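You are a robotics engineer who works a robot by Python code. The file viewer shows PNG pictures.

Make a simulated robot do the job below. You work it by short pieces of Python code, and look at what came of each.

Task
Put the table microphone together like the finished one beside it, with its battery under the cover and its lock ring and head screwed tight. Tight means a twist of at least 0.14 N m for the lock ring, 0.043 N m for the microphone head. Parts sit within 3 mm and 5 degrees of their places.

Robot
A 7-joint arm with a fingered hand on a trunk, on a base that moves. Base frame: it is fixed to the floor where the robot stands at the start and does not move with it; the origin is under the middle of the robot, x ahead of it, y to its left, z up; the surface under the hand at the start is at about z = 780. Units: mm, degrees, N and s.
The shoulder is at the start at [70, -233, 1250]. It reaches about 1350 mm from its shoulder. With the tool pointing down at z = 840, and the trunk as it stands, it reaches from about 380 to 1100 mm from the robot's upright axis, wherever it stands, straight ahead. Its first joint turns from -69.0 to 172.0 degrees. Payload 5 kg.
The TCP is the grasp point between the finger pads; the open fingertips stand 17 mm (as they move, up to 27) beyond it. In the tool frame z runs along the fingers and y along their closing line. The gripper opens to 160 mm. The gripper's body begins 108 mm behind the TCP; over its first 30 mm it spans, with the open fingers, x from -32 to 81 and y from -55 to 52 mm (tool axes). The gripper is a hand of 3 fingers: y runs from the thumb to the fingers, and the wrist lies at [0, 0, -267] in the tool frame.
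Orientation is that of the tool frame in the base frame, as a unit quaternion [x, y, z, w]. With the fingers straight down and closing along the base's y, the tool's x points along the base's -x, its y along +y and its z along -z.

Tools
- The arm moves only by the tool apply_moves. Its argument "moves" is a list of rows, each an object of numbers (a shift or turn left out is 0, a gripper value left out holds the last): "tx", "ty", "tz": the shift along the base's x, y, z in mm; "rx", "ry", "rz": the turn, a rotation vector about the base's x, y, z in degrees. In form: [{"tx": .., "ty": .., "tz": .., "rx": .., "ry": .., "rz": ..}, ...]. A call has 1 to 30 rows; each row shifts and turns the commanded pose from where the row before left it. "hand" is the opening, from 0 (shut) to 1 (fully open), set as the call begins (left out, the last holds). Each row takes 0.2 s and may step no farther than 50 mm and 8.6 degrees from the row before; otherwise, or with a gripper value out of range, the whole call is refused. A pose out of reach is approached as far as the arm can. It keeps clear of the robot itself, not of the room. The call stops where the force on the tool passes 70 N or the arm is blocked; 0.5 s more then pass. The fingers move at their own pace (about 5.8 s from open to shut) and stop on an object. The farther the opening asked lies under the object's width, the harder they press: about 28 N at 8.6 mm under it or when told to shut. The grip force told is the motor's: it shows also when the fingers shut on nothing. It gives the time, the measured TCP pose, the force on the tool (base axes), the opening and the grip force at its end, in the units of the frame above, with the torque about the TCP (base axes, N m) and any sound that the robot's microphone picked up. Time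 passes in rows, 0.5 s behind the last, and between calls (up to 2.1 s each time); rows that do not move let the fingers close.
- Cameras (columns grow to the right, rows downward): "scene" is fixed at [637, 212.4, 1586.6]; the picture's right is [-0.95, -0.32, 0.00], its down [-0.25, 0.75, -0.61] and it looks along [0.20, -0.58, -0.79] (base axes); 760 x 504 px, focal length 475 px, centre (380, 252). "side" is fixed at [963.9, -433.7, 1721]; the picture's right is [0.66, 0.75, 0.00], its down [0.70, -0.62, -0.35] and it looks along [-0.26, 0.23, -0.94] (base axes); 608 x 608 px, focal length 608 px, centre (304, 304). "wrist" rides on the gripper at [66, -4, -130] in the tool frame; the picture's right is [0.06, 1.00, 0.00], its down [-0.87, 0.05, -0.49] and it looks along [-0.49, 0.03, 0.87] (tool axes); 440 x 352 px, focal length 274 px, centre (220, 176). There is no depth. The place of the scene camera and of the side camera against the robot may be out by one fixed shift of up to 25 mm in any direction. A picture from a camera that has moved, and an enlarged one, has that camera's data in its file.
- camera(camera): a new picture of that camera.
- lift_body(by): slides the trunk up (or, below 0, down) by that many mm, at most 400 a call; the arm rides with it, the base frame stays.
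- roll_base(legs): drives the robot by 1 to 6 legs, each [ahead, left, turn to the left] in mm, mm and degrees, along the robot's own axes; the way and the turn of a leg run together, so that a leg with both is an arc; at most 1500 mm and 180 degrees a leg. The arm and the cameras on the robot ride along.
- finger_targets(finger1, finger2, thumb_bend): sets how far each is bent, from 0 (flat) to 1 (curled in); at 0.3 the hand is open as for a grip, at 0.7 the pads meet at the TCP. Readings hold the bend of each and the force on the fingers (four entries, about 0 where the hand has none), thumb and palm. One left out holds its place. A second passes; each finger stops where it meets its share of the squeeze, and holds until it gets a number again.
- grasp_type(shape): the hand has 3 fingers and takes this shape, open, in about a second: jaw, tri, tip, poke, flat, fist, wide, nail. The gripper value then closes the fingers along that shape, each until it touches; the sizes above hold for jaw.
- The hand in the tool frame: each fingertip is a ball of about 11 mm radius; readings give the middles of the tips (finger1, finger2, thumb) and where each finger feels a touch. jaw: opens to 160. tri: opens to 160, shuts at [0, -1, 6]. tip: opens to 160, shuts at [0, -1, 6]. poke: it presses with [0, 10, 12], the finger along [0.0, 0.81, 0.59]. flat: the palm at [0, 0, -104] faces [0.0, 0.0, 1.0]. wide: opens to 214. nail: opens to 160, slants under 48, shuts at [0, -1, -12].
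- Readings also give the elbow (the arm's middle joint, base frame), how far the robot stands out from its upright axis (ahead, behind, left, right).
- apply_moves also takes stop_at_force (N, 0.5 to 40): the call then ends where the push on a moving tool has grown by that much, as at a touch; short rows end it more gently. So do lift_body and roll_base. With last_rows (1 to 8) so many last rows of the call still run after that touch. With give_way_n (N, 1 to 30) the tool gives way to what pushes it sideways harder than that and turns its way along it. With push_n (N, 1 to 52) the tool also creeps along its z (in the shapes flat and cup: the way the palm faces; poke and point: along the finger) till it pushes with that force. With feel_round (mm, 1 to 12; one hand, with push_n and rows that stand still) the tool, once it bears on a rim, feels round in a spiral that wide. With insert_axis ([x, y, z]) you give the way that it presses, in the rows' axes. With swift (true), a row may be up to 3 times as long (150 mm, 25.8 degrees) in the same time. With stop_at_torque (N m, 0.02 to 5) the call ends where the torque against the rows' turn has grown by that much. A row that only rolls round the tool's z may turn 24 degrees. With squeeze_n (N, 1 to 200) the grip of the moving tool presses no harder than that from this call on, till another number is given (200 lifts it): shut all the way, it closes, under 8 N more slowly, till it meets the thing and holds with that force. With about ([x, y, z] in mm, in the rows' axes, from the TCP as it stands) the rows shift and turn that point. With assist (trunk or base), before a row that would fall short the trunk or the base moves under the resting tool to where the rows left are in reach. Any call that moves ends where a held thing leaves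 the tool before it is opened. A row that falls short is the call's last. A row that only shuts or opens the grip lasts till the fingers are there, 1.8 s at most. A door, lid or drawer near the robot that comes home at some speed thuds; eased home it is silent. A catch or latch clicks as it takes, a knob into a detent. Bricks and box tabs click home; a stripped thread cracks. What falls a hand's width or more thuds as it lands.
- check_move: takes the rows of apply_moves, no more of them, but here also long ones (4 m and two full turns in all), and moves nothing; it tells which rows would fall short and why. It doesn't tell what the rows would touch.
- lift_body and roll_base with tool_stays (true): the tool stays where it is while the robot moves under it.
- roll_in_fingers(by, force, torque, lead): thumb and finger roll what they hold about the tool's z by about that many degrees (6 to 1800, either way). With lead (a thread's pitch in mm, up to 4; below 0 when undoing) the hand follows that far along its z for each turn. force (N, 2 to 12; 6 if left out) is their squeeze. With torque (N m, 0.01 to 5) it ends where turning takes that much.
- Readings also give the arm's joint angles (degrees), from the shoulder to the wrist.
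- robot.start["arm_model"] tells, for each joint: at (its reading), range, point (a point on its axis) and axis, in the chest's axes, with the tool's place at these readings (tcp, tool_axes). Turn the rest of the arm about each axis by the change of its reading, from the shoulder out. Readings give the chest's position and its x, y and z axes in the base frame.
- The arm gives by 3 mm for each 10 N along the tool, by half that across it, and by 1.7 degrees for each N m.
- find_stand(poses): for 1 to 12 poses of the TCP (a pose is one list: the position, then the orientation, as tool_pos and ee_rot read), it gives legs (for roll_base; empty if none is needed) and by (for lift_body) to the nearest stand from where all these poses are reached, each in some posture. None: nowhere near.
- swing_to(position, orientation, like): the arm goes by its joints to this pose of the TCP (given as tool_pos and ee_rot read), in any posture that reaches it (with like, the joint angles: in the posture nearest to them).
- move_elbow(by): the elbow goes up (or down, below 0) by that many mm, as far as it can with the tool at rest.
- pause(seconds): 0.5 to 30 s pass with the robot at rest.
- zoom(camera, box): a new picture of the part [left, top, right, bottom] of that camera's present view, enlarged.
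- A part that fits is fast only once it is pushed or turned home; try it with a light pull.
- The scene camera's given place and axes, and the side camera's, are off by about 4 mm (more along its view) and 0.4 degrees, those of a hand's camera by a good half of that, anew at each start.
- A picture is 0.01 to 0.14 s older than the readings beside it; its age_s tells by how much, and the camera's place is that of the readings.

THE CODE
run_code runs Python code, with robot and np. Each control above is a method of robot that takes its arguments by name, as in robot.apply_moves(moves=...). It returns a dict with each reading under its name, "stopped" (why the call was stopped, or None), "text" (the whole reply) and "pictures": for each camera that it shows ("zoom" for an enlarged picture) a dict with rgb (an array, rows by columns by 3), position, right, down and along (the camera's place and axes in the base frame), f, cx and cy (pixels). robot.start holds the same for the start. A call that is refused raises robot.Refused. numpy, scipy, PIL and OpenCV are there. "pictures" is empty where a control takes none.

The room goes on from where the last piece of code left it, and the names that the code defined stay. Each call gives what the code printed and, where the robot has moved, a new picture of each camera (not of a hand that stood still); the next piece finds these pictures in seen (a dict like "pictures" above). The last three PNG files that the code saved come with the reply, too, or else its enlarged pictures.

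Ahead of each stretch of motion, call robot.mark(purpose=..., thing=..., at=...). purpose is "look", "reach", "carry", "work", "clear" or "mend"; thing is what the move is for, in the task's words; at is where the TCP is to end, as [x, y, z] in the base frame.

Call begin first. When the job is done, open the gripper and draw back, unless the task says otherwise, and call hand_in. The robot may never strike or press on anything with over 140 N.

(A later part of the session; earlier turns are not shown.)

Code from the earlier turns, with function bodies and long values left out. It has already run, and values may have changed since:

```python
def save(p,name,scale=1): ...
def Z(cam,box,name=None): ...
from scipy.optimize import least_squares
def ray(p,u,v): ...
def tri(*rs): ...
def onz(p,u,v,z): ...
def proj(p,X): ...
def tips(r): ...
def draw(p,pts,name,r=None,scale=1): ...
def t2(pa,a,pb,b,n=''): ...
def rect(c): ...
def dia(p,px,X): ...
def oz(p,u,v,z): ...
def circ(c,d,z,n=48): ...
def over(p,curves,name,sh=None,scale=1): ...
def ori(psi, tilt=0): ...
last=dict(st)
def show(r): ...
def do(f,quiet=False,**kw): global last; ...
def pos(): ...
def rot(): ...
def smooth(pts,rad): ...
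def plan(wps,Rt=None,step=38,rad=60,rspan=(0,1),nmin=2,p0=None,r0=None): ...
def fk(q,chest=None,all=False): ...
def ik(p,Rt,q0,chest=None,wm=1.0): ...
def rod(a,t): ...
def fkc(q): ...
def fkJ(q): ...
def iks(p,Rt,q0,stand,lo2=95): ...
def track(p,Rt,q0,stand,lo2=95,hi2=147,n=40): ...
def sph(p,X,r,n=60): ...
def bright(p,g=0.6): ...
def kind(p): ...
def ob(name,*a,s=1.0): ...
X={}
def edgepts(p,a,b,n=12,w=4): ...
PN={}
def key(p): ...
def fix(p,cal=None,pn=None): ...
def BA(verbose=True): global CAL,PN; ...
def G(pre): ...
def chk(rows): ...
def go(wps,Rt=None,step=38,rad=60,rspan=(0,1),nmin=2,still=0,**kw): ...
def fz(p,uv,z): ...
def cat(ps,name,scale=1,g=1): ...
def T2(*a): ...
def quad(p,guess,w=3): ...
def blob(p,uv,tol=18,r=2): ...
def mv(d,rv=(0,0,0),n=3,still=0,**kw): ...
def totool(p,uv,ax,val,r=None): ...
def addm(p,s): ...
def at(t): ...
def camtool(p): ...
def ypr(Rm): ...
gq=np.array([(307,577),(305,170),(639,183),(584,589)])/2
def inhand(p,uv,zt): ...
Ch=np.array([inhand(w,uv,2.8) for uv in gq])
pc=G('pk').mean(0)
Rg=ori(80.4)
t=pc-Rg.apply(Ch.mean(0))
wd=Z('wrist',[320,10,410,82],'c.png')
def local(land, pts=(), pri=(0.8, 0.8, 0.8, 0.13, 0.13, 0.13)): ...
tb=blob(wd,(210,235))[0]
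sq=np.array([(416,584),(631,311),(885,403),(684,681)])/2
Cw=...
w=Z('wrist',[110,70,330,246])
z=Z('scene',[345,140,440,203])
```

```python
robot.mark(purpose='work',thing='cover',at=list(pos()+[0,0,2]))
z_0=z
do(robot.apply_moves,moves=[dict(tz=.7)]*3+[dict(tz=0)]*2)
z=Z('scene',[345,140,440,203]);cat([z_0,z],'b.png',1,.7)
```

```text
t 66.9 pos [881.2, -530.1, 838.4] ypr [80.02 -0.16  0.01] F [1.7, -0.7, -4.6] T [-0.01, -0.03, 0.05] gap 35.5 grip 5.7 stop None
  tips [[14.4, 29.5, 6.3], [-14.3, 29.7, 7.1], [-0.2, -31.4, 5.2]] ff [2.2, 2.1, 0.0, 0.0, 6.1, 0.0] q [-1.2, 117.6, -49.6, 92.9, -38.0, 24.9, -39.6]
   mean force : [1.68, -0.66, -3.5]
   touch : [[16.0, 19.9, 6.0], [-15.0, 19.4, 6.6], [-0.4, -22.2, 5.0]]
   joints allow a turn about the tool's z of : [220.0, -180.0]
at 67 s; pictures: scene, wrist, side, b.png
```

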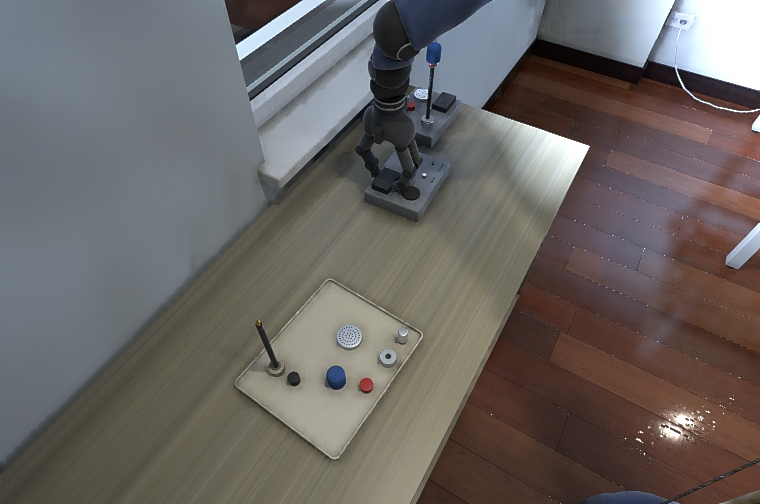

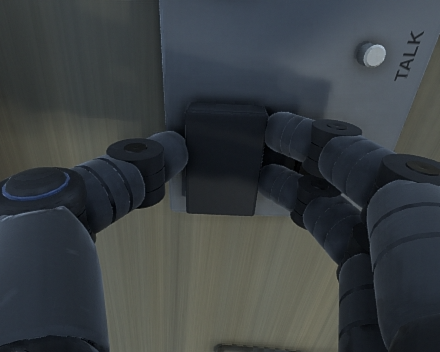

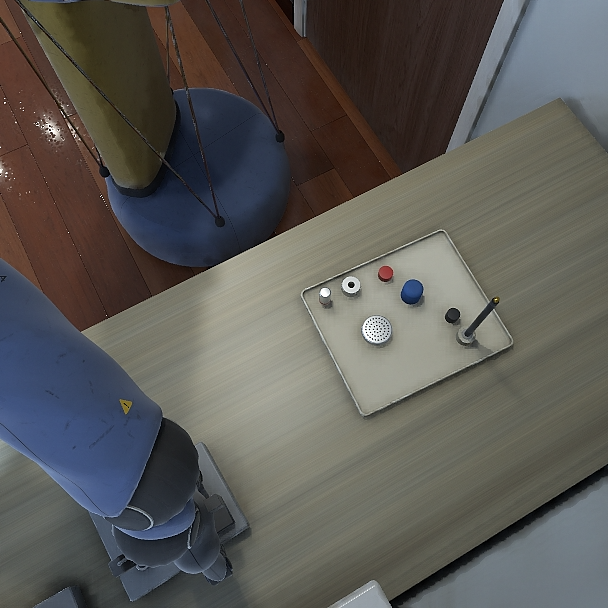

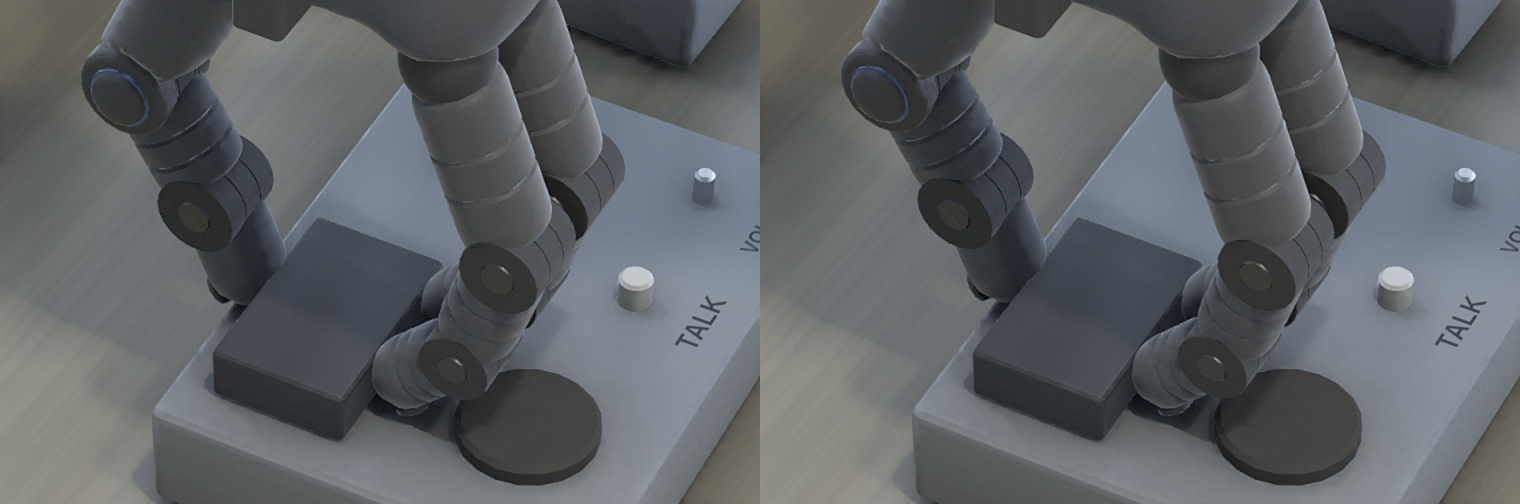

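```python
def coff(r): 
    Rr=r+9.5;return (Rr-np.sqrt(Rr*Rr-225)-1.3)/2
def leave(thing,gap,up=22,wait=2):
    robot.mark(purpose='clear',thing=thing,at=list(pos()+[0,0,up]))
    return do(robot.apply_moves,quiet=True,moves=[dict(tz=0)]*wait+[dict(tz=up*f) for f in (.15,.35,.5)],hand=gap/160)
leave('cover',52)
Rg=ori(125);g=X['grille']-Rg.apply([0,coff(23.9),0]);g[2]=802
robot.mark(purpose='reach',thing='speaker grille',at=list(g))
go([[878,-510,885],[g[0],g[1]-5,875],[g[0],g[1],822]],Rg,step=40,rad=50,rspan=(0,.85))
w=Z('wrist',[130,60,330,220]);save(bright(w,.8),'a.png',2)
print(proj(fix(w),X['grille'])*2,camtool(w)[0],g)
```

```text
t 72.9 pos [832.8, -150.4, 822.2] ypr [124.97   0.26  -0.  ] F [-0.2, -0.2, 0.2] T [-0.01, 0.0, 0.0] gap 50.9 grip 0.0 stop None
  tips [[14.5, 36.5, 7.0], [-14.7, 36.5, 6.1], [-0.6, -38.1, 5.3]] ff [0.1, 0.0, 0.1, 0.0, 0.0, 0.0] q [-32.9, 125.7, -6.1, 113.7, -39.4, 11.2, -49.0]
   joints allow a turn about the tool's z of : [230.0, -130.0]
[424.02 372.3 ] [ 832.16 -151.62  821.4 ] [ 831.18 -149.46  802.  ]
at 73 s; pictures: scene, wrist, side, a.png
```

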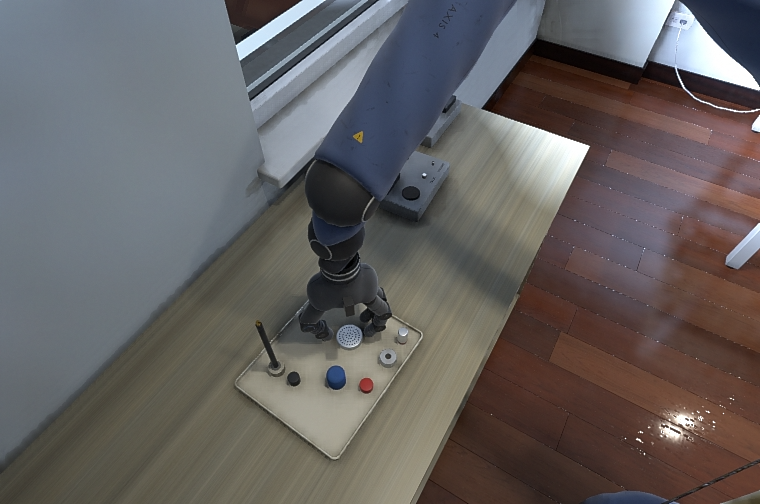

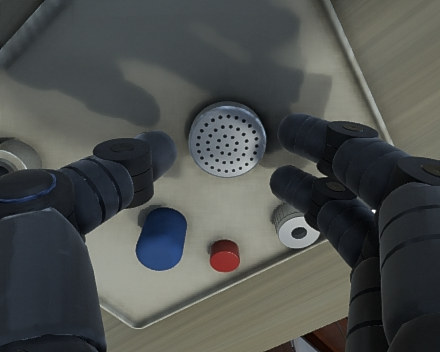

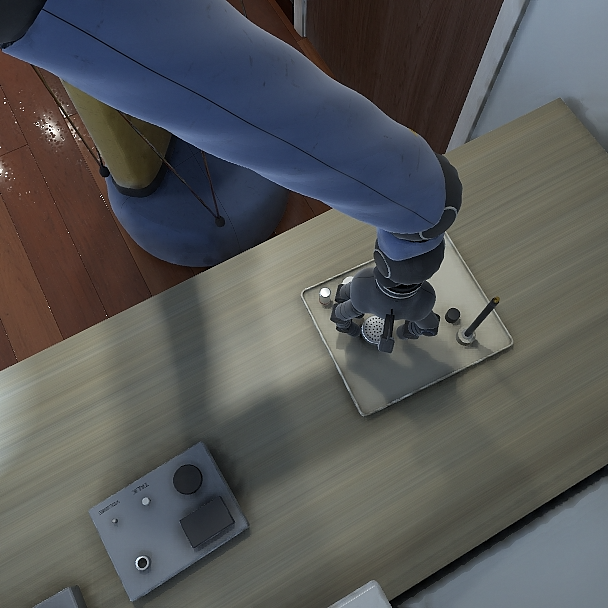

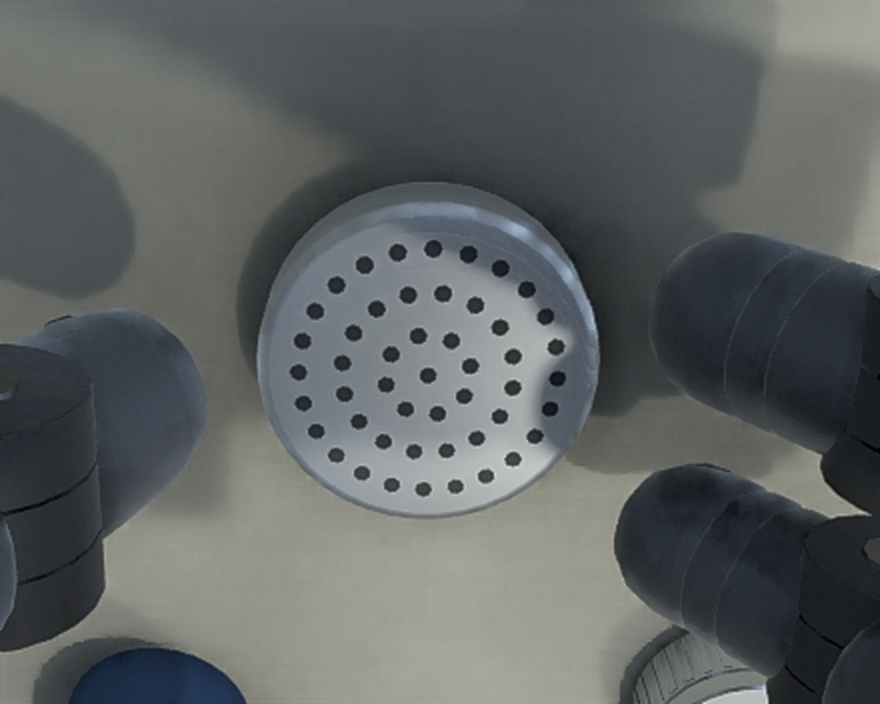

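```python
addm(w,last)
wr=Z('wrist',[190,200,330,312],'c.png');print(proj(fix(wr),np.array([X['red'],X['ring']])))
wg=w;ob('grille',w,(214,187.5))
def descend(d,dz,Rg,n=8,f=3.5):
    rows=plan([pos()+[d[0],d[1],dz]],Rg,step=7)
    return do(robot.apply_moves,moves=rows+[{'tz':-1.2}]*n,stop_at_force=f)
d=fz(w,(214,187.5),794.6)-Rg.apply([0,coff(23.9),0])-camtool(w)[0];print(d)
descend(d,-16,Rg)
w_0=Z('wrist',[130,60,330,220])
do(robot.apply_moves,moves=[{'tz':0}],hand=0,squeeze_n=5)
w=Z('wrist',[130,60,330,220]);cat([w_0,w],'a.png',2,.8)
z=Z('scene',[305,300,395,360],'b.png')
```

```text
[[107.   191.4 ]
 [340.17 101.49]]
[ -1.74   2.05 -26.86]
t 75.4 pos [830.5, -152.4, 801.2] ypr [124.97  -0.3    0.16] F [0.2, 0.3, -0.5] T [-0.01, -0.01, -0.01] gap 51.3 grip 0.0 stop stopped in row 10: the force on the tool changed by as much as was asked; the commanded pose now lies on the row's line, as far along as the tool got
  tips [[14.7, 35.5, 5.5], [-14.7, 36.5, 6.1], [-0.6, -38.1, 5.3]] ff [0.1, 0.0, 0.0, 0.1, 0.1, 0.1] q [-35.2, 124.9, -5.2, 113.2, -38.5, 10.3, -49.2]
   joints allow a turn about the tool's z of : [230.0, -130.0]
   stopped in row 10 : the force on the tool changed by as much as was asked; the commanded pose now lies on the row's line, as far along as the tool got
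t 76.4 pos [830.6, -151.9, 802.6] ypr [124.97  -0.36   0.06] F [0.2, -0.3, 2.3] T [-0.05, 0.03, 0.03] gap 38.2 grip 5.4 stop None
  tips [[15.1, 30.1, 6.2], [-15.7, 30.3, 5.9], [0.0, -29.8, 4.8]] ff [1.9, 2.3, 0.0, 0.1, 4.1, 0.1] q [-35.3, 125.0, -5.1, 113.1, -38.5, 10.3, -49.2]
   mean force : [-0.17, -0.23, 0.99]
   touch : [[11.7, 23.5, 9.9], [-12.1, 23.1, 10.6], [1.0, -21.3, 10.1]]
   joints allow a turn about the tool's z of : [230.0, -130.0]
at 76 s; pictures: scene, wrist, side, c.png, a.png, b.png
```

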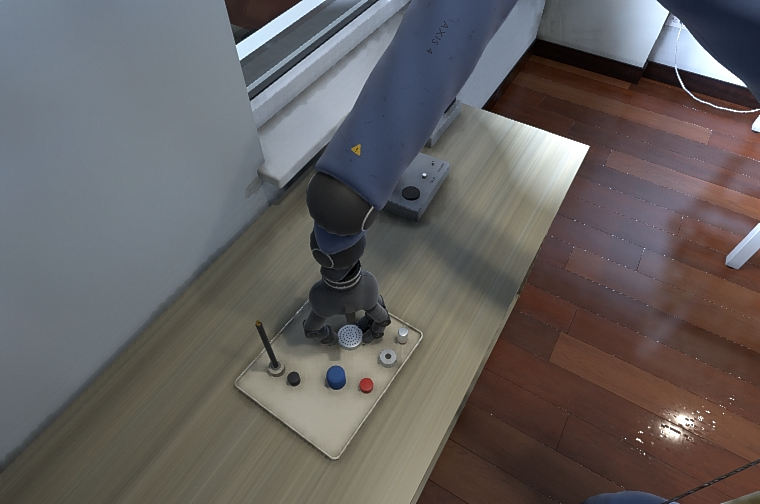

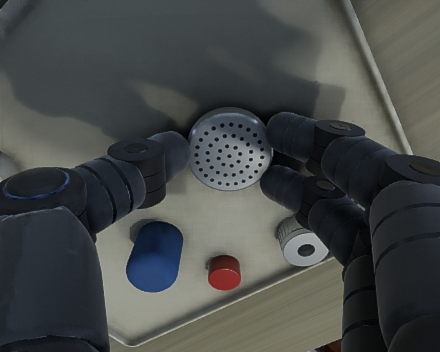

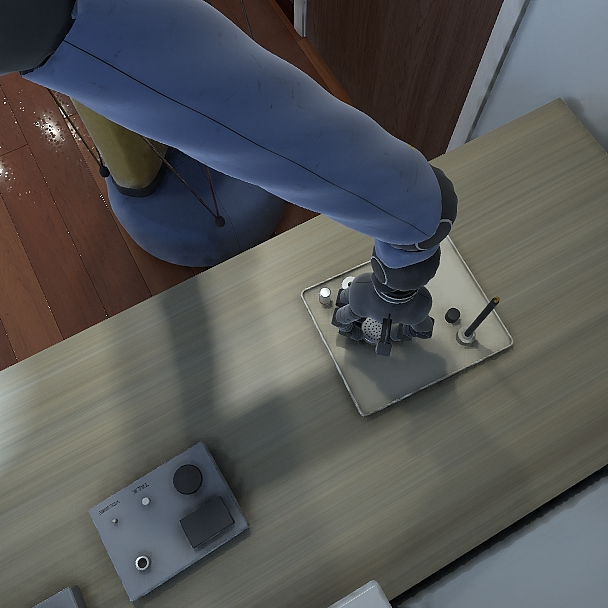

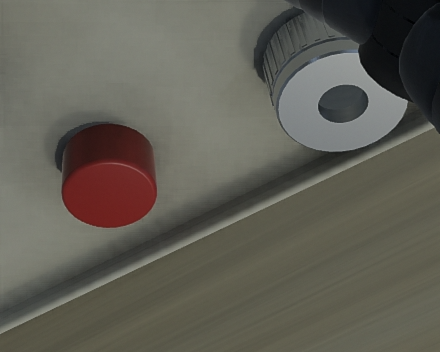

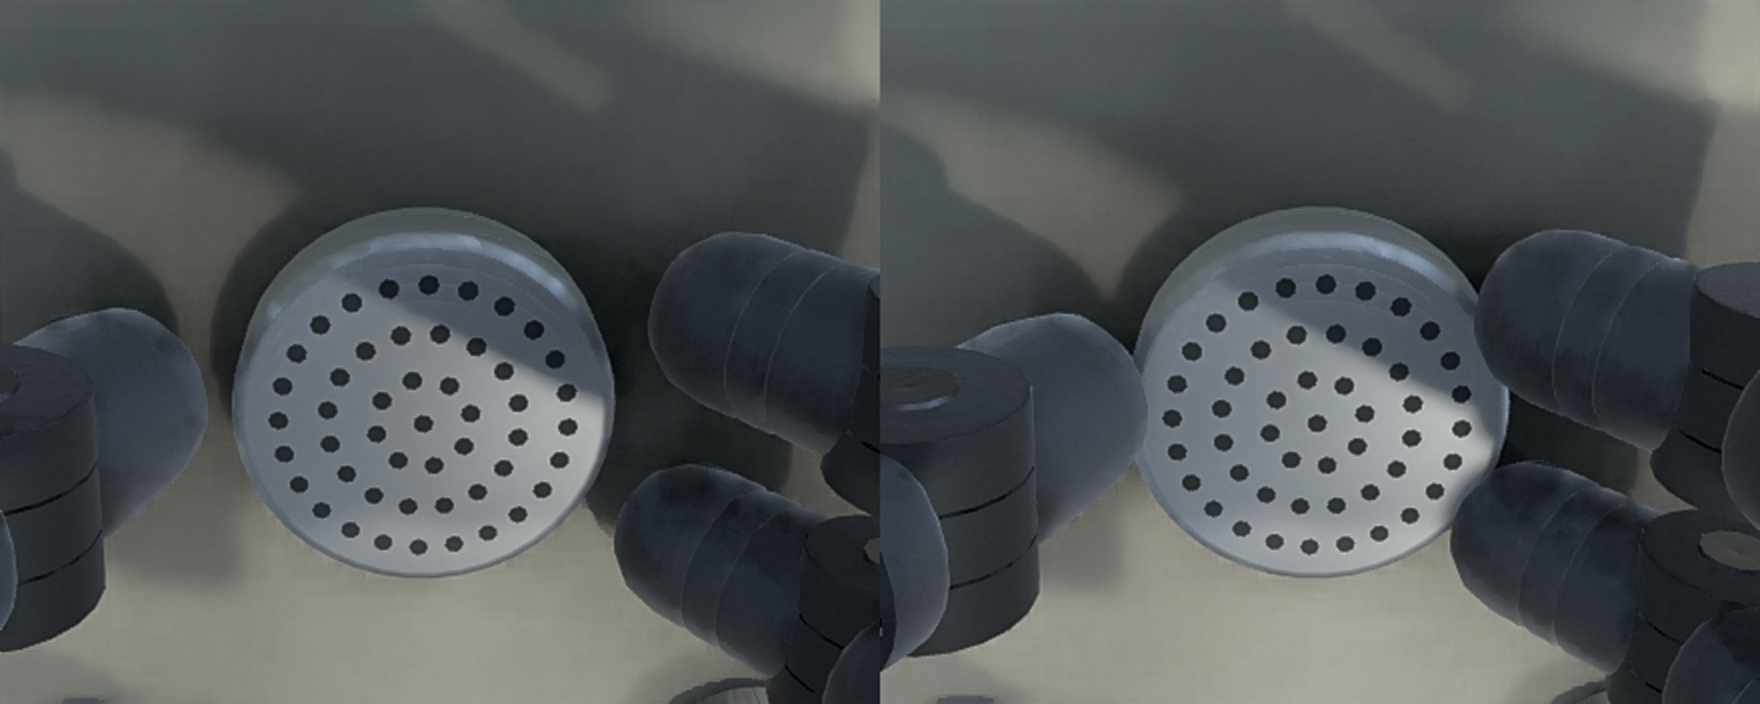

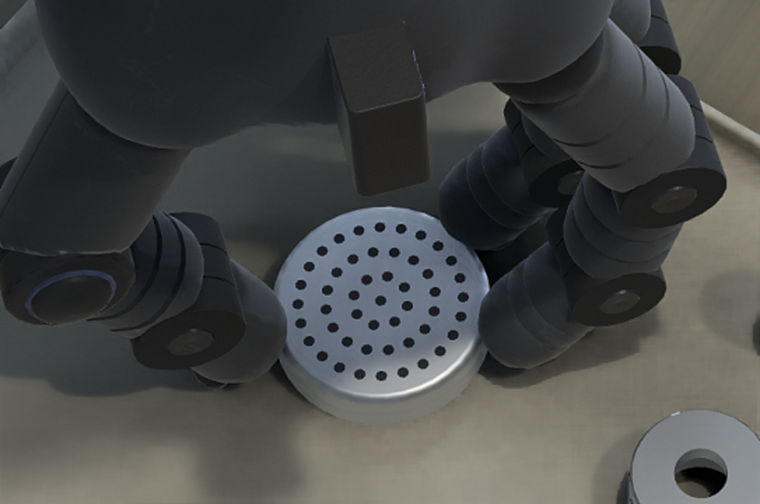

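```python
ob('red',wr,(109,194),s=1.5);ob('ring',wr,(343,104))
def dot(p,uv,r=7):
    g=p['rgb'].astype(float).mean(2);c=np.array(uv,float)
    for _ in range(3):
        x0,y0=int(c[0]),int(c[1]);a=g[y0-r:y0+r+1,x0-r:x0+r+1];wt=np.maximum((a.max()+a.min())/2-a,0);yy,xx=np.mgrid[-r:r+1,-r:r+1]
        c=np.array([x0+.5+(wt*xx).sum()/wt.sum(),y0+.5+(wt*yy).sum()/wt.sum()])
    return c
hs=np.array([(437,424),(292,418),(582,428),(446,284),(430,547)])/2
h0=np.array([dot(w,h) for h in hs]);w_0=w
robot.mark(purpose='carry',thing='speaker grille',at=[821,-511,837])
do(robot.apply_moves,moves=[{'tz':1.5},{'tz':3},{'tz':4},{'tz':4}])
w=Z('wrist',[130,60,330,220]);cat([w_0,w],'a.png',2,.8)
print(np.array([dot(w,h) for h in h0])-h0)
```

```text
t 77.6 pos [830.6, -150.6, 816.1] ypr [124.87  -0.41  -0.04] F [0.2, 0.2, 0.4] T [0.04, 0.01, 0.04] gap 27.0 grip 0.1 stop stopped in row 4: the held thing left the tool; the commanded pose is now the measured one
  tips [[15.3, 25.2, 6.0], [-14.2, 25.2, 5.6], [-0.3, -22.8, 4.3]] ff [0.0, 0.1, 0.0, 0.0, 0.0, 0.0] q [-33.6, 125.2, -5.7, 113.5, -39.2, 11.0, -49.2]
   joints allow a turn about the tool's z of : [230.0, -130.0]
   stopped in row 4 : the held thing left the tool; the commanded pose is now the measured one
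[[ 3.57  2.53]
 [-1.54  3.59]
 [ 0.53  0.14]
 [ 6.1   9.17]
 [-0.74 -6.39]]
at 78 s; pictures: scene, wrist, side, a.png
```

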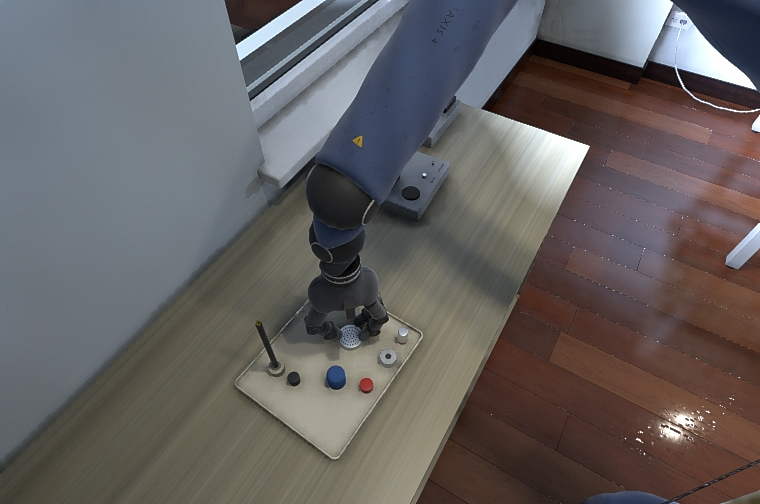

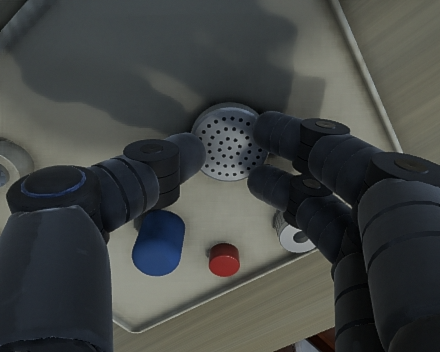

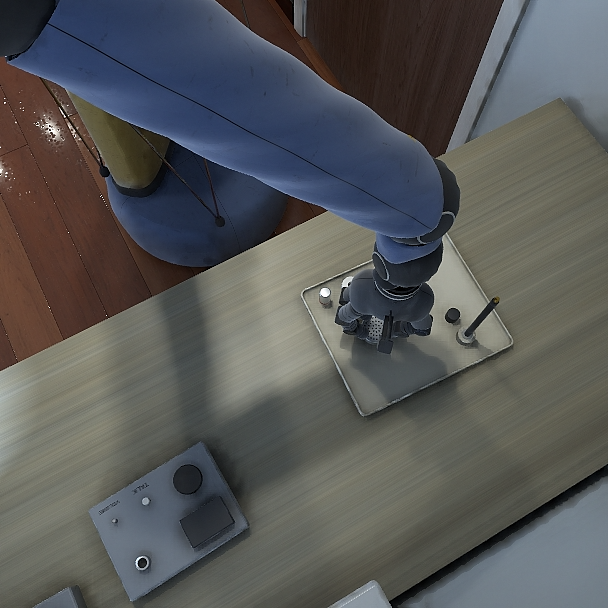

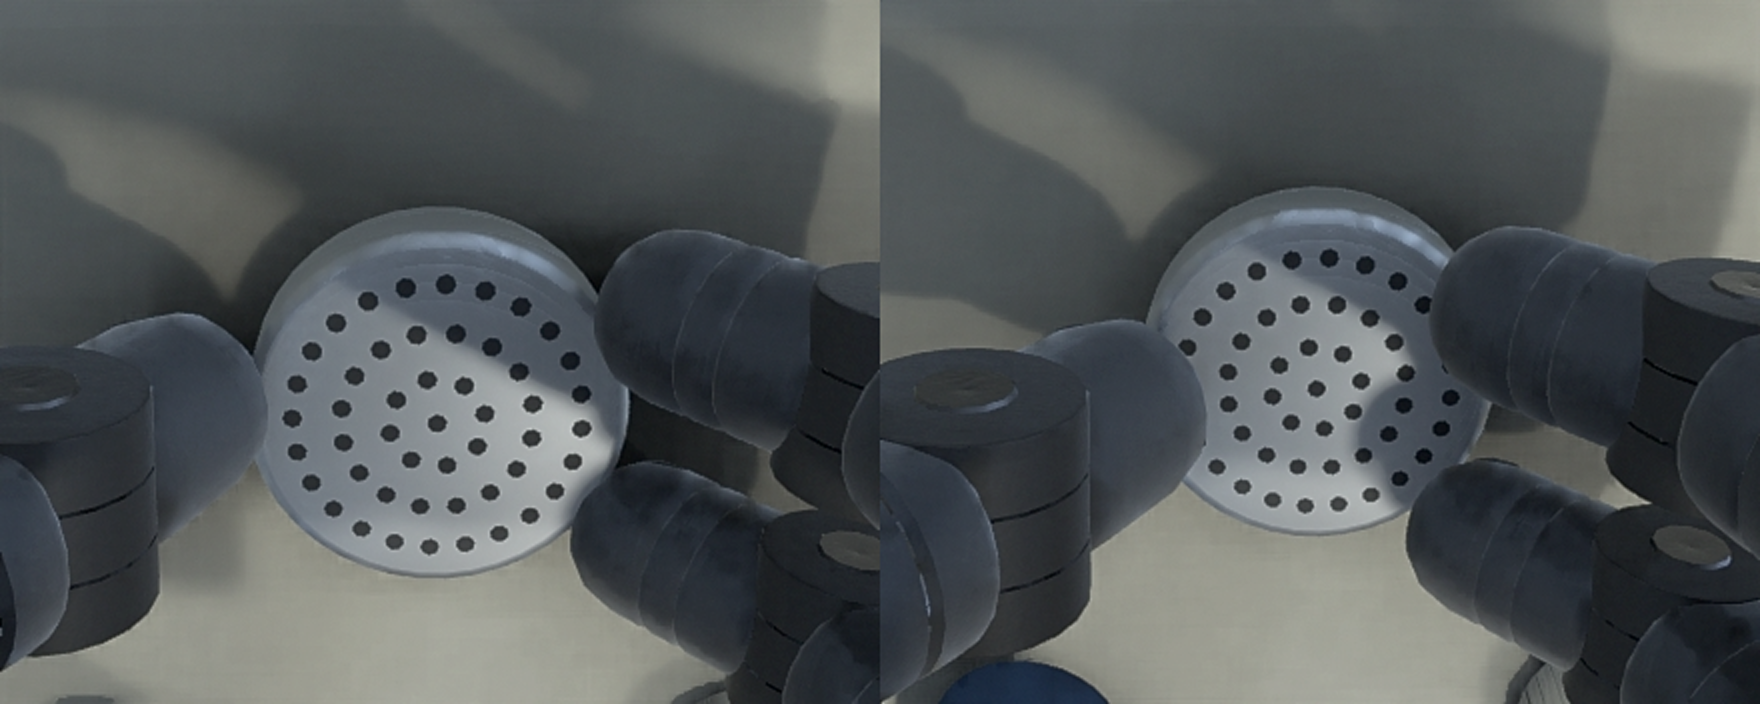

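```python
robot.mark(purpose='mend',thing='speaker grille',at=[830,-151,802])
go([pos()+[0,0,38]],step=16,hand=52/160)
do(robot.grasp_type,shape='nail')
print(last['text'])
```

```text
t 79.2 pos [830.3, -152.1, 851.9] ypr [124.87  -0.41  -0.04] F [-0.5, -0.6, -0.5] T [0.0, -0.02, -0.02] gap 51.3 grip 0.1 stop None
  tips [[15.5, 36.5, 5.6], [-14.9, 36.5, 5.1], [-0.1, -37.4, 4.8]] ff [0.1, 0.0, 0.0, 0.0, 0.0, 0.0] q [-28.8, 126.1, -7.3, 114.7, -41.1, 13.4, -49.2]
   joints allow a turn about the tool's z of : [230.0, -130.0]
t 80.1 pos [830.7, -152.6, 852.4] ypr [124.87  -0.36   0.06] F [-0.1, -0.9, -0.1] T [-0.01, -0.04, -0.01] gap 158.3 grip 0.1 stop None
  tips [[15.3, 89.2, 6.8], [-14.2, 88.8, 7.4], [0.8, -89.8, 6.3]] ff [0.0, 0.0, 0.0, 0.0, 0.1, 0.0] q [-28.7, 126.1, -7.4, 114.6, -41.1, 13.4, -49.2]
time_s: 80.1
tool_pos: [830.7, -152.6, 852.4]
ee_rot: [0.887, -0.463, -0.003, -0.001]
wrist_force: [-0.1, -0.9, -0.1]
torque: [-0.01, -0.04, -0.01]
finger_gap: 158.3
finger_force: 0.1
shape: nail
bend: [0.31, 0.31, 0.32]
finger forces: [0.0, 0.0, 0.0, 0.0, 0.1, 0.0]
fingertips: [[15.3, 89.2, 6.8], [-14.2, 88.8, 7.4], [0.8, -89.8, 6.3]]
joint angles: [-28.7, 126.1, -7.4, 114.6, -41.1, 13.4, -49.2]
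elbow: [627.0, -387.0, 1521.0]
trunk travel left (down, up): [-639.0, 301.0]
robot x, y, heading: [1.4, -2.4, 37.6]
stands out: [672.0, 280.0, 280.0, 794.0]
chest position: [7.8, -4.2, 1248.9]
chest axes: [[0.7924, 0.61, -0.003], [-0.61, 0.7924, 0.0058], [0.0059, -0.0027, 1.0]]
at 80 s; pictures: scene, wrist, side
```

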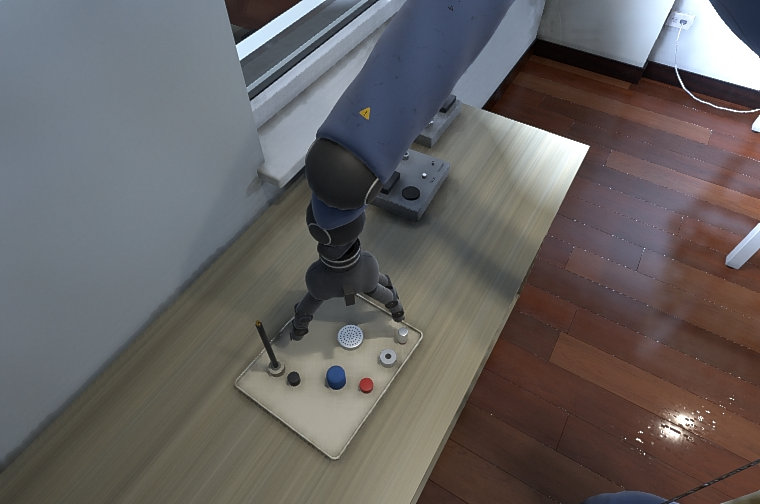

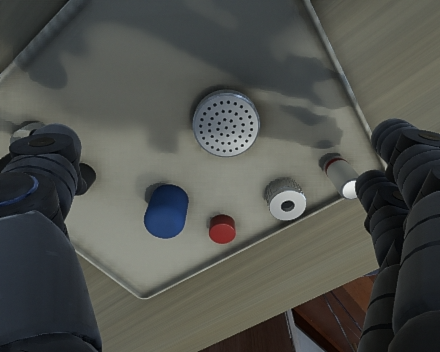

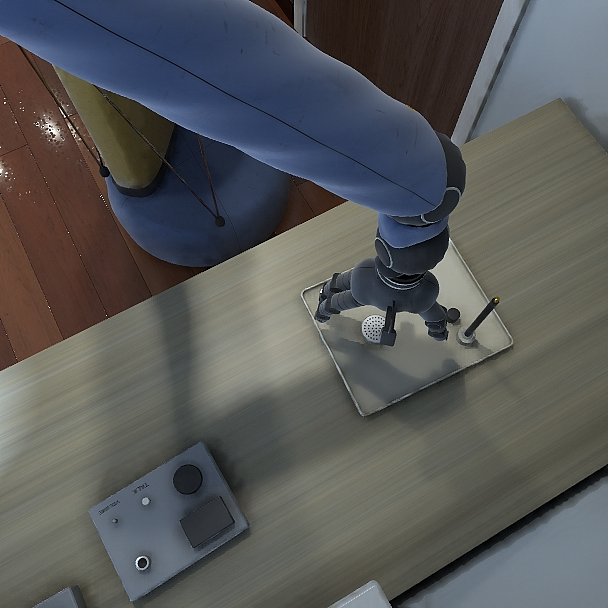

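```python
wq=Z('wrist',[200,140,370,276],'c.png');addm(wq,last);print(proj(fix(wq),np.array([X['red'],X['ring']])))
do(robot.apply_moves,moves=[{'tz':-.3}]*8+[{'tz':-2.2}]*11,hand=48/160,squeeze_n=200)
w=Z('wrist',[100,50,360,258]);save(bright(w,.7),'a.png',2)
z=Z('scene',[295,280,405,353]);save(bright(z,.7),'b.png',2)
```

```text
[[ 55.46 238.09]
 [223.56 166.34]]
t 86.2 pos [831.8, -151.1, 826.2] ypr [124.87  -0.36   0.06] F [0.2, -0.2, 0.0] T [-0.01, 0.0, -0.01] gap 48.6 grip 0.0 stop None
  tips [[15.5, 33.8, -11.7], [-14.5, 33.9, -12.2], [0.6, -36.4, -13.5]] ff [0.0, 0.0, 0.1, 0.0, 0.1, 0.0] q [-32.2, 125.3, -6.0, 113.7, -40.0, 11.9, -49.3]
   joints allow a turn about the tool's z of : [230.0, -130.0]
at 86 s; pictures: scene, wrist, side, c.png, a.png, b.png
```

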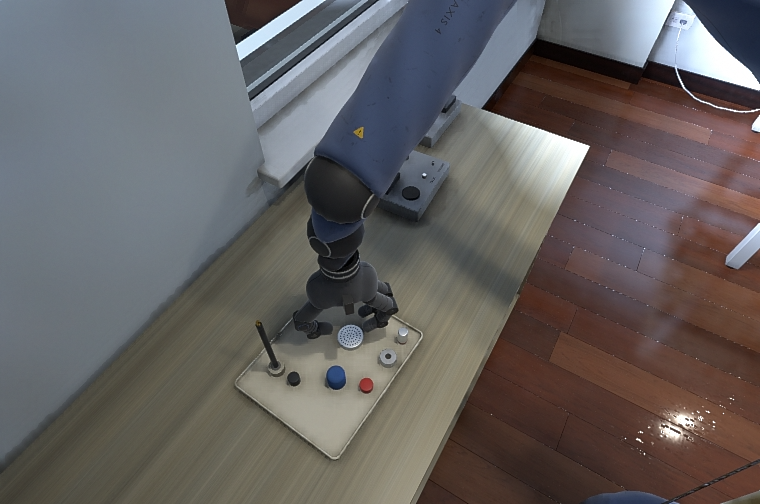

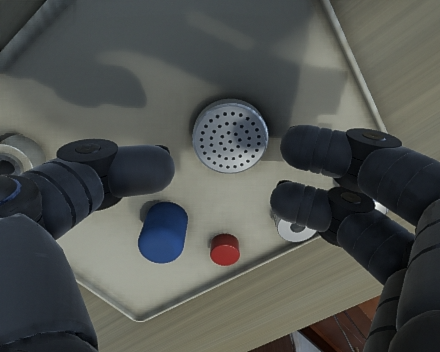

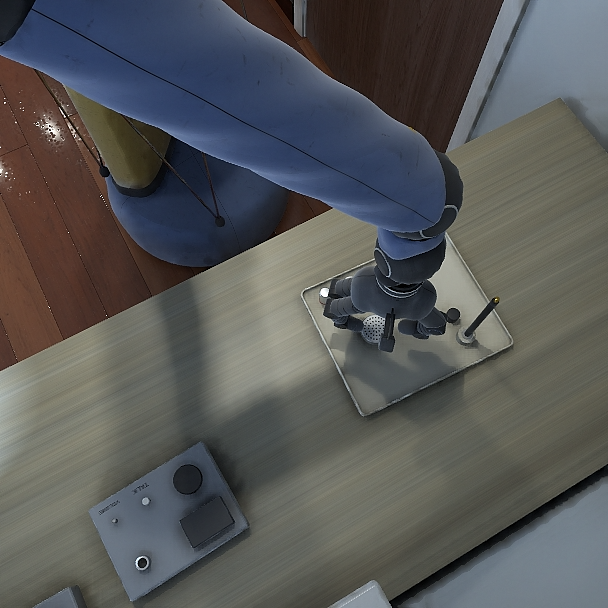

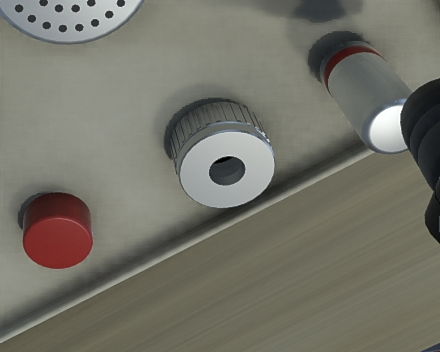

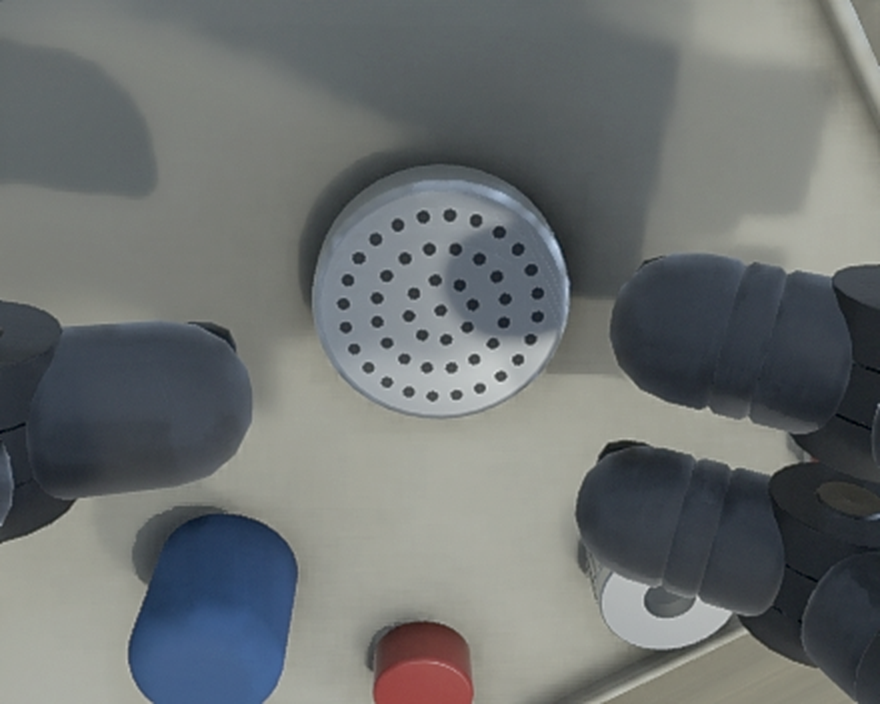

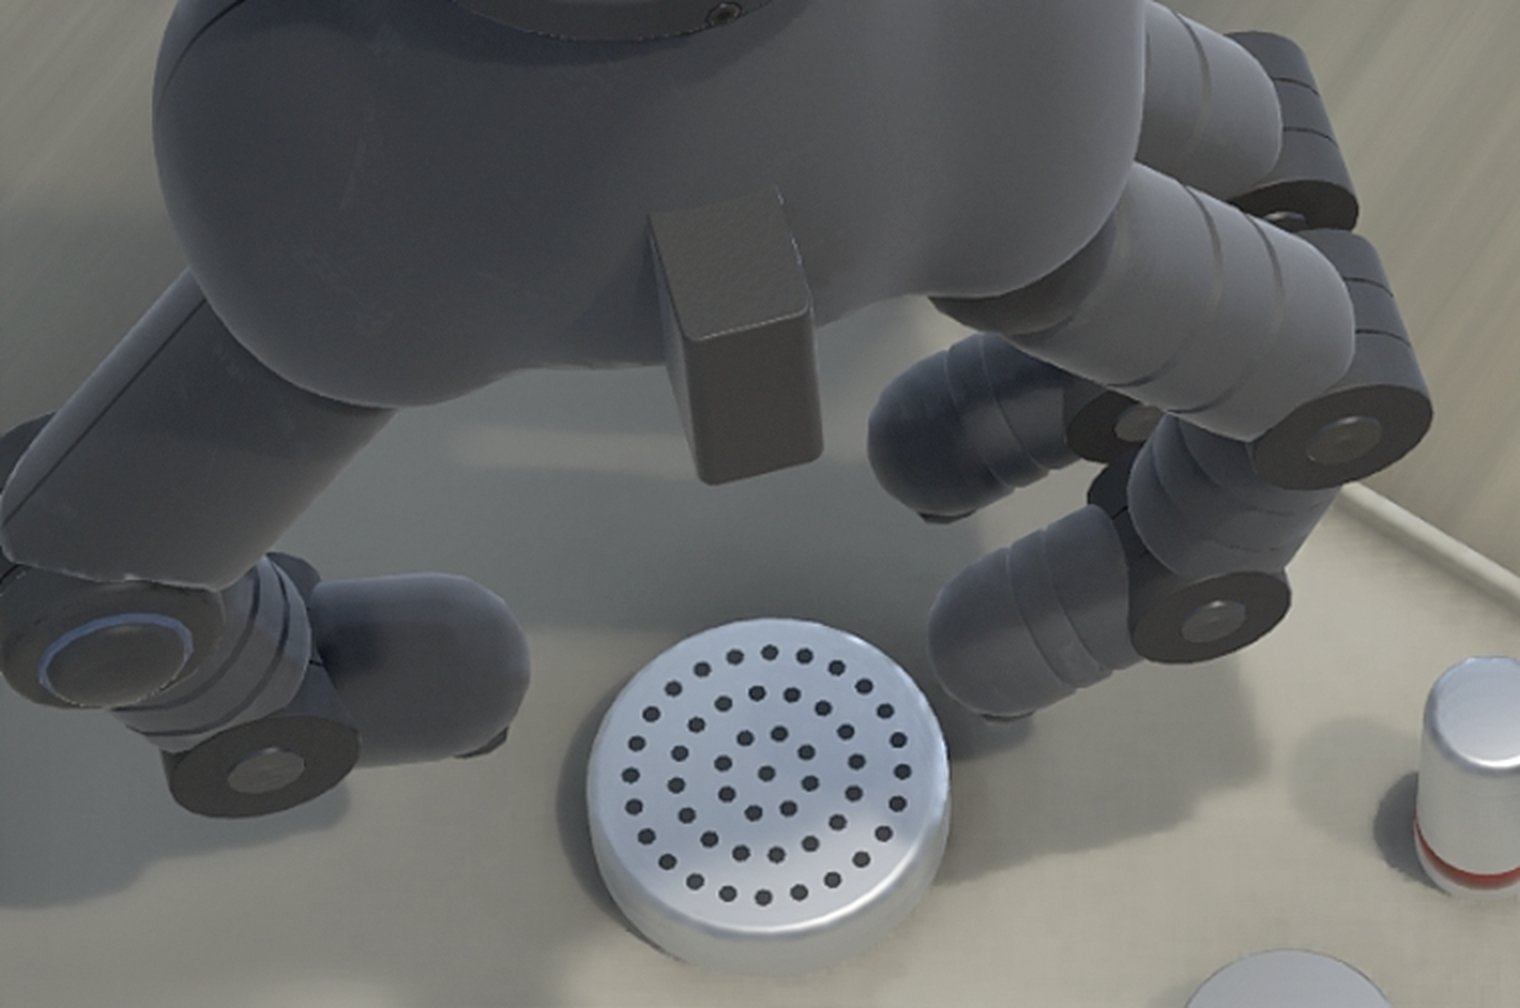

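```python
ob('red',wq,(58,242),s=1.5);ob('ring',wq,(227,170))
gc=T2(w,(220.5,155),z,(383.5,386.5))
d=fz(w,(220.5,155),794.6)-Rg.apply([0,0.8,0])-camtool(w)[0];print(d)
descend(d,-38,Rg,n=10)
w_0=Z('wrist',[120,70,340,246])
do(robot.apply_moves,moves=[{'tz':0}]*5,hand=0,squeeze_n=5,push_n=3)
w=Z('wrist',[120,70,340,246]);cat([w_0,w],'a.png',2,.8)
z=Z('scene',[310,305,400,365],'b.png')
```

```text
[ 828.77 -150.31  793.98] [0.47, 0.47]
[ -3.52   0.56 -31.59]
t 90.1 pos [827.6, -149.2, 783.2] ypr [124.97  -0.2    0.11] F [0.4, -0.3, 0.6] T [-0.07, 0.08, 0.02] gap 48.6 grip 0.0 stop stopped in row 15: the force on the tool changed by as much as was asked; the commanded pose now lies on the row's line, as far along as the tool got
  tips [[15.5, 33.8, -11.7], [-14.5, 33.9, -12.2], [0.6, -36.4, -13.5]] ff [2.0, 0.4, 0.0, 0.1, 0.0, 0.1] q [-37.8, 124.1, -3.9, 112.8, -38.1, 8.8, -49.3]
   touch : [[17.9, 29.9, -0.4], [-8.9, 27.2, -0.4], None]
   joints allow a turn about the tool's z of : [230.0, -130.0]
   stopped in row 15 : the force on the tool changed by as much as was asked; the commanded pose now lies on the row's line, as far along as the tool got
t 92.4 pos [828.0, -148.8, 782.8] ypr [124.97  -0.41  -0.04] F [0.1, 1.2, 2.5] T [-0.01, 0.0, 0.02] gap 40.2 grip 5.2 stop None
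  tips [[14.4, 30.5, -11.5], [-14.8, 29.9, -11.9], [0.0, -31.4, -13.5]] ff [2.5, 2.9, 0.0, 0.1, 4.9, 0.0] q [-37.9, 124.1, -3.9, 112.7, -38.0, 8.8, -49.3]
   mean force : [-0.6, 0.75, 2.84]
   touch : [[12.6, 23.0, -9.5], [-11.4, 23.0, -9.1], [-0.5, -23.2, -8.7]]
   joints allow a turn about the tool's z of : [230.0, -130.0]
at 92 s; pictures: scene, wrist, side, a.png, b.png
```

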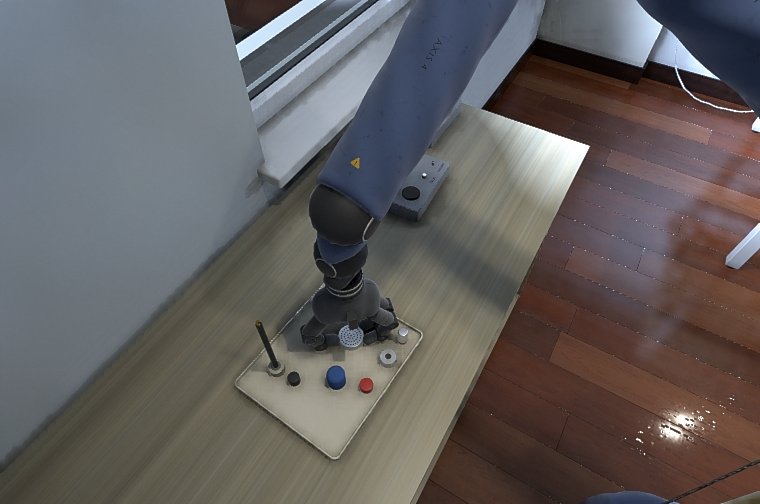

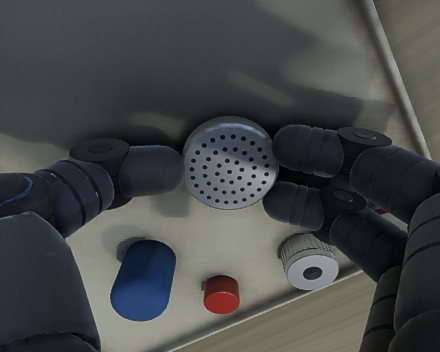

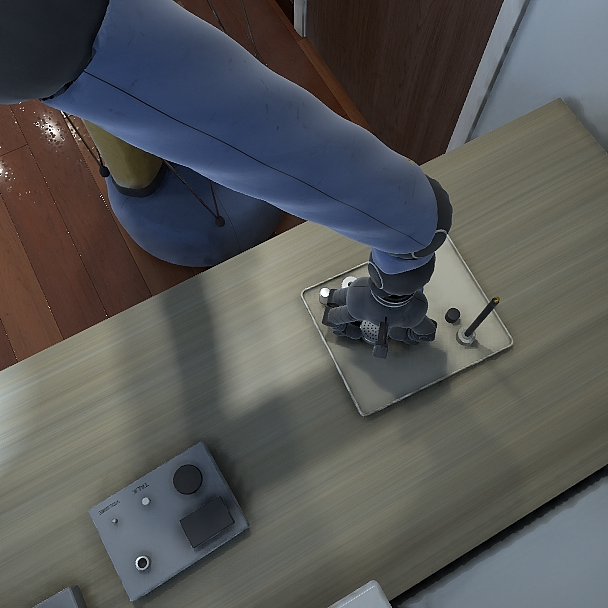

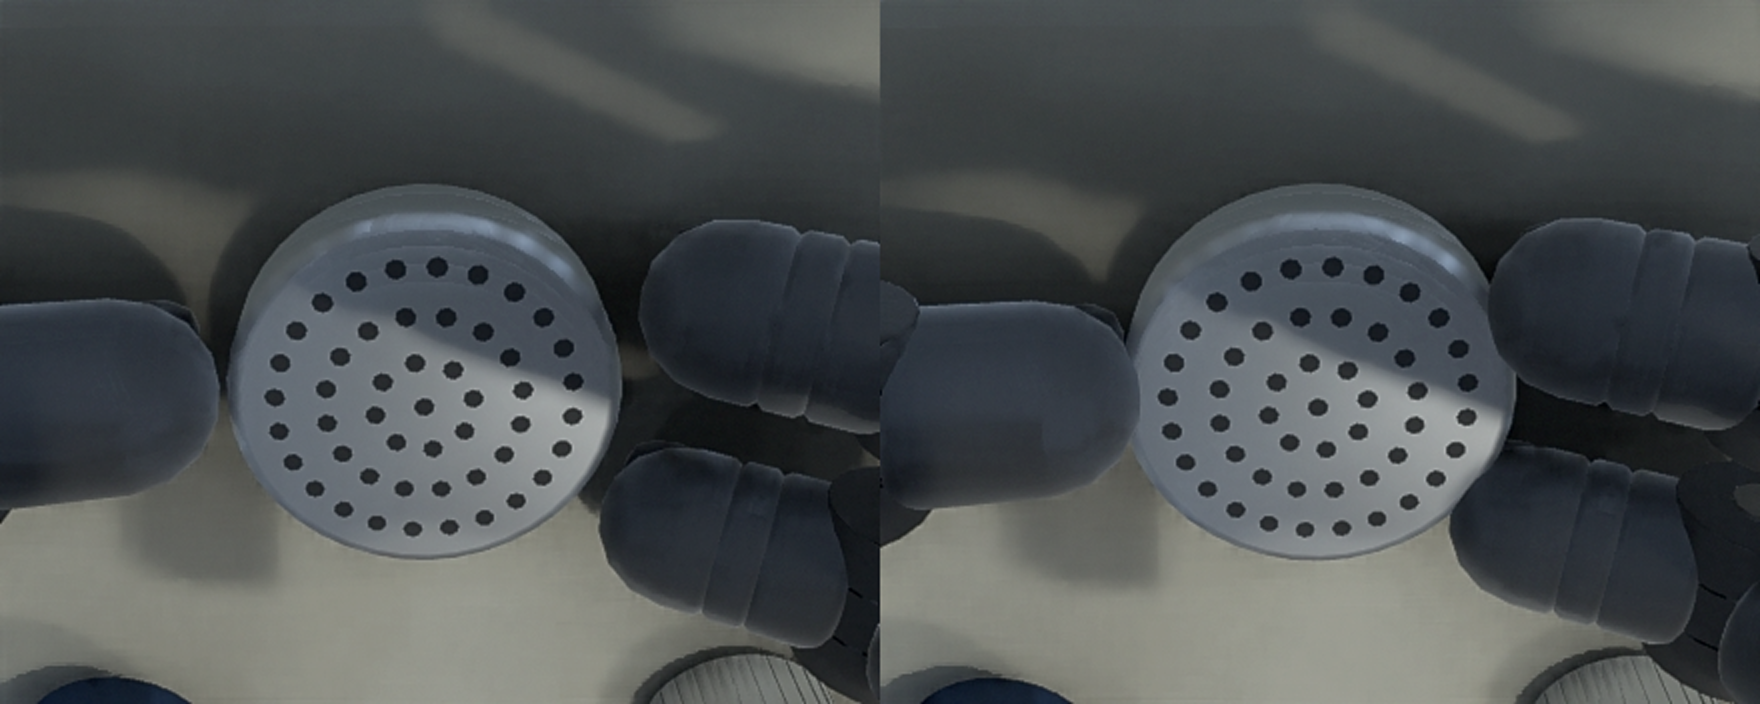

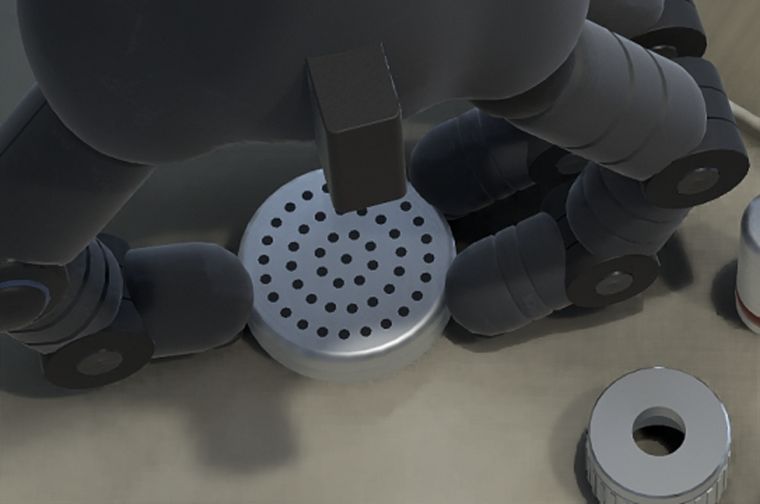

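```python
hs=np.array([(438,407),(288,397),(587,417),(453,267),(425,529)])/2
h0=np.array([dot(w,h) for h in hs]);w_0=w
robot.mark(purpose='carry',thing='speaker grille',at=[821,-511,819])
do(robot.apply_moves,moves=[{'tz':3},{'tz':6},{'tz':8},{'tz':6}])
w=Z('wrist',[120,70,340,246]);cat([w_0,w],'a.png',2,.8)
print(np.array([dot(w,h) for h in h0])-h0)
z=Z('scene',[310,300,400,360],'b.png')
```

```text
t 93.6 pos [828.5, -150.2, 802.6] ypr [124.97   0.16   0.3 ] F [-0.3, 0.1, 0.9] T [-0.01, -0.01, 0.05] gap 39.9 grip 4.7 stop None
  tips [[14.4, 30.5, -11.5], [-14.8, 29.9, -11.9], [0.0, -31.4, -13.5]] ff [1.9, 2.0, 0.0, 0.0, 3.7, 0.0] q [-35.2, 124.7, -4.8, 113.7, -39.4, 9.7, -48.9]
   touch : [[11.1, 22.0, -9.8], [-11.7, 21.5, -9.5], [0.7, -23.2, -9.6]]
   joints allow a turn about the tool's z of : [230.0, -130.0]
[[-0.24 -1.48]
 [ 0.06 -1.7 ]
 [-0.04 -1.44]
 [-0.22 -1.18]
 [-0.17 -1.52]]
at 94 s; pictures: scene, wrist, side, a.png, b.png
```

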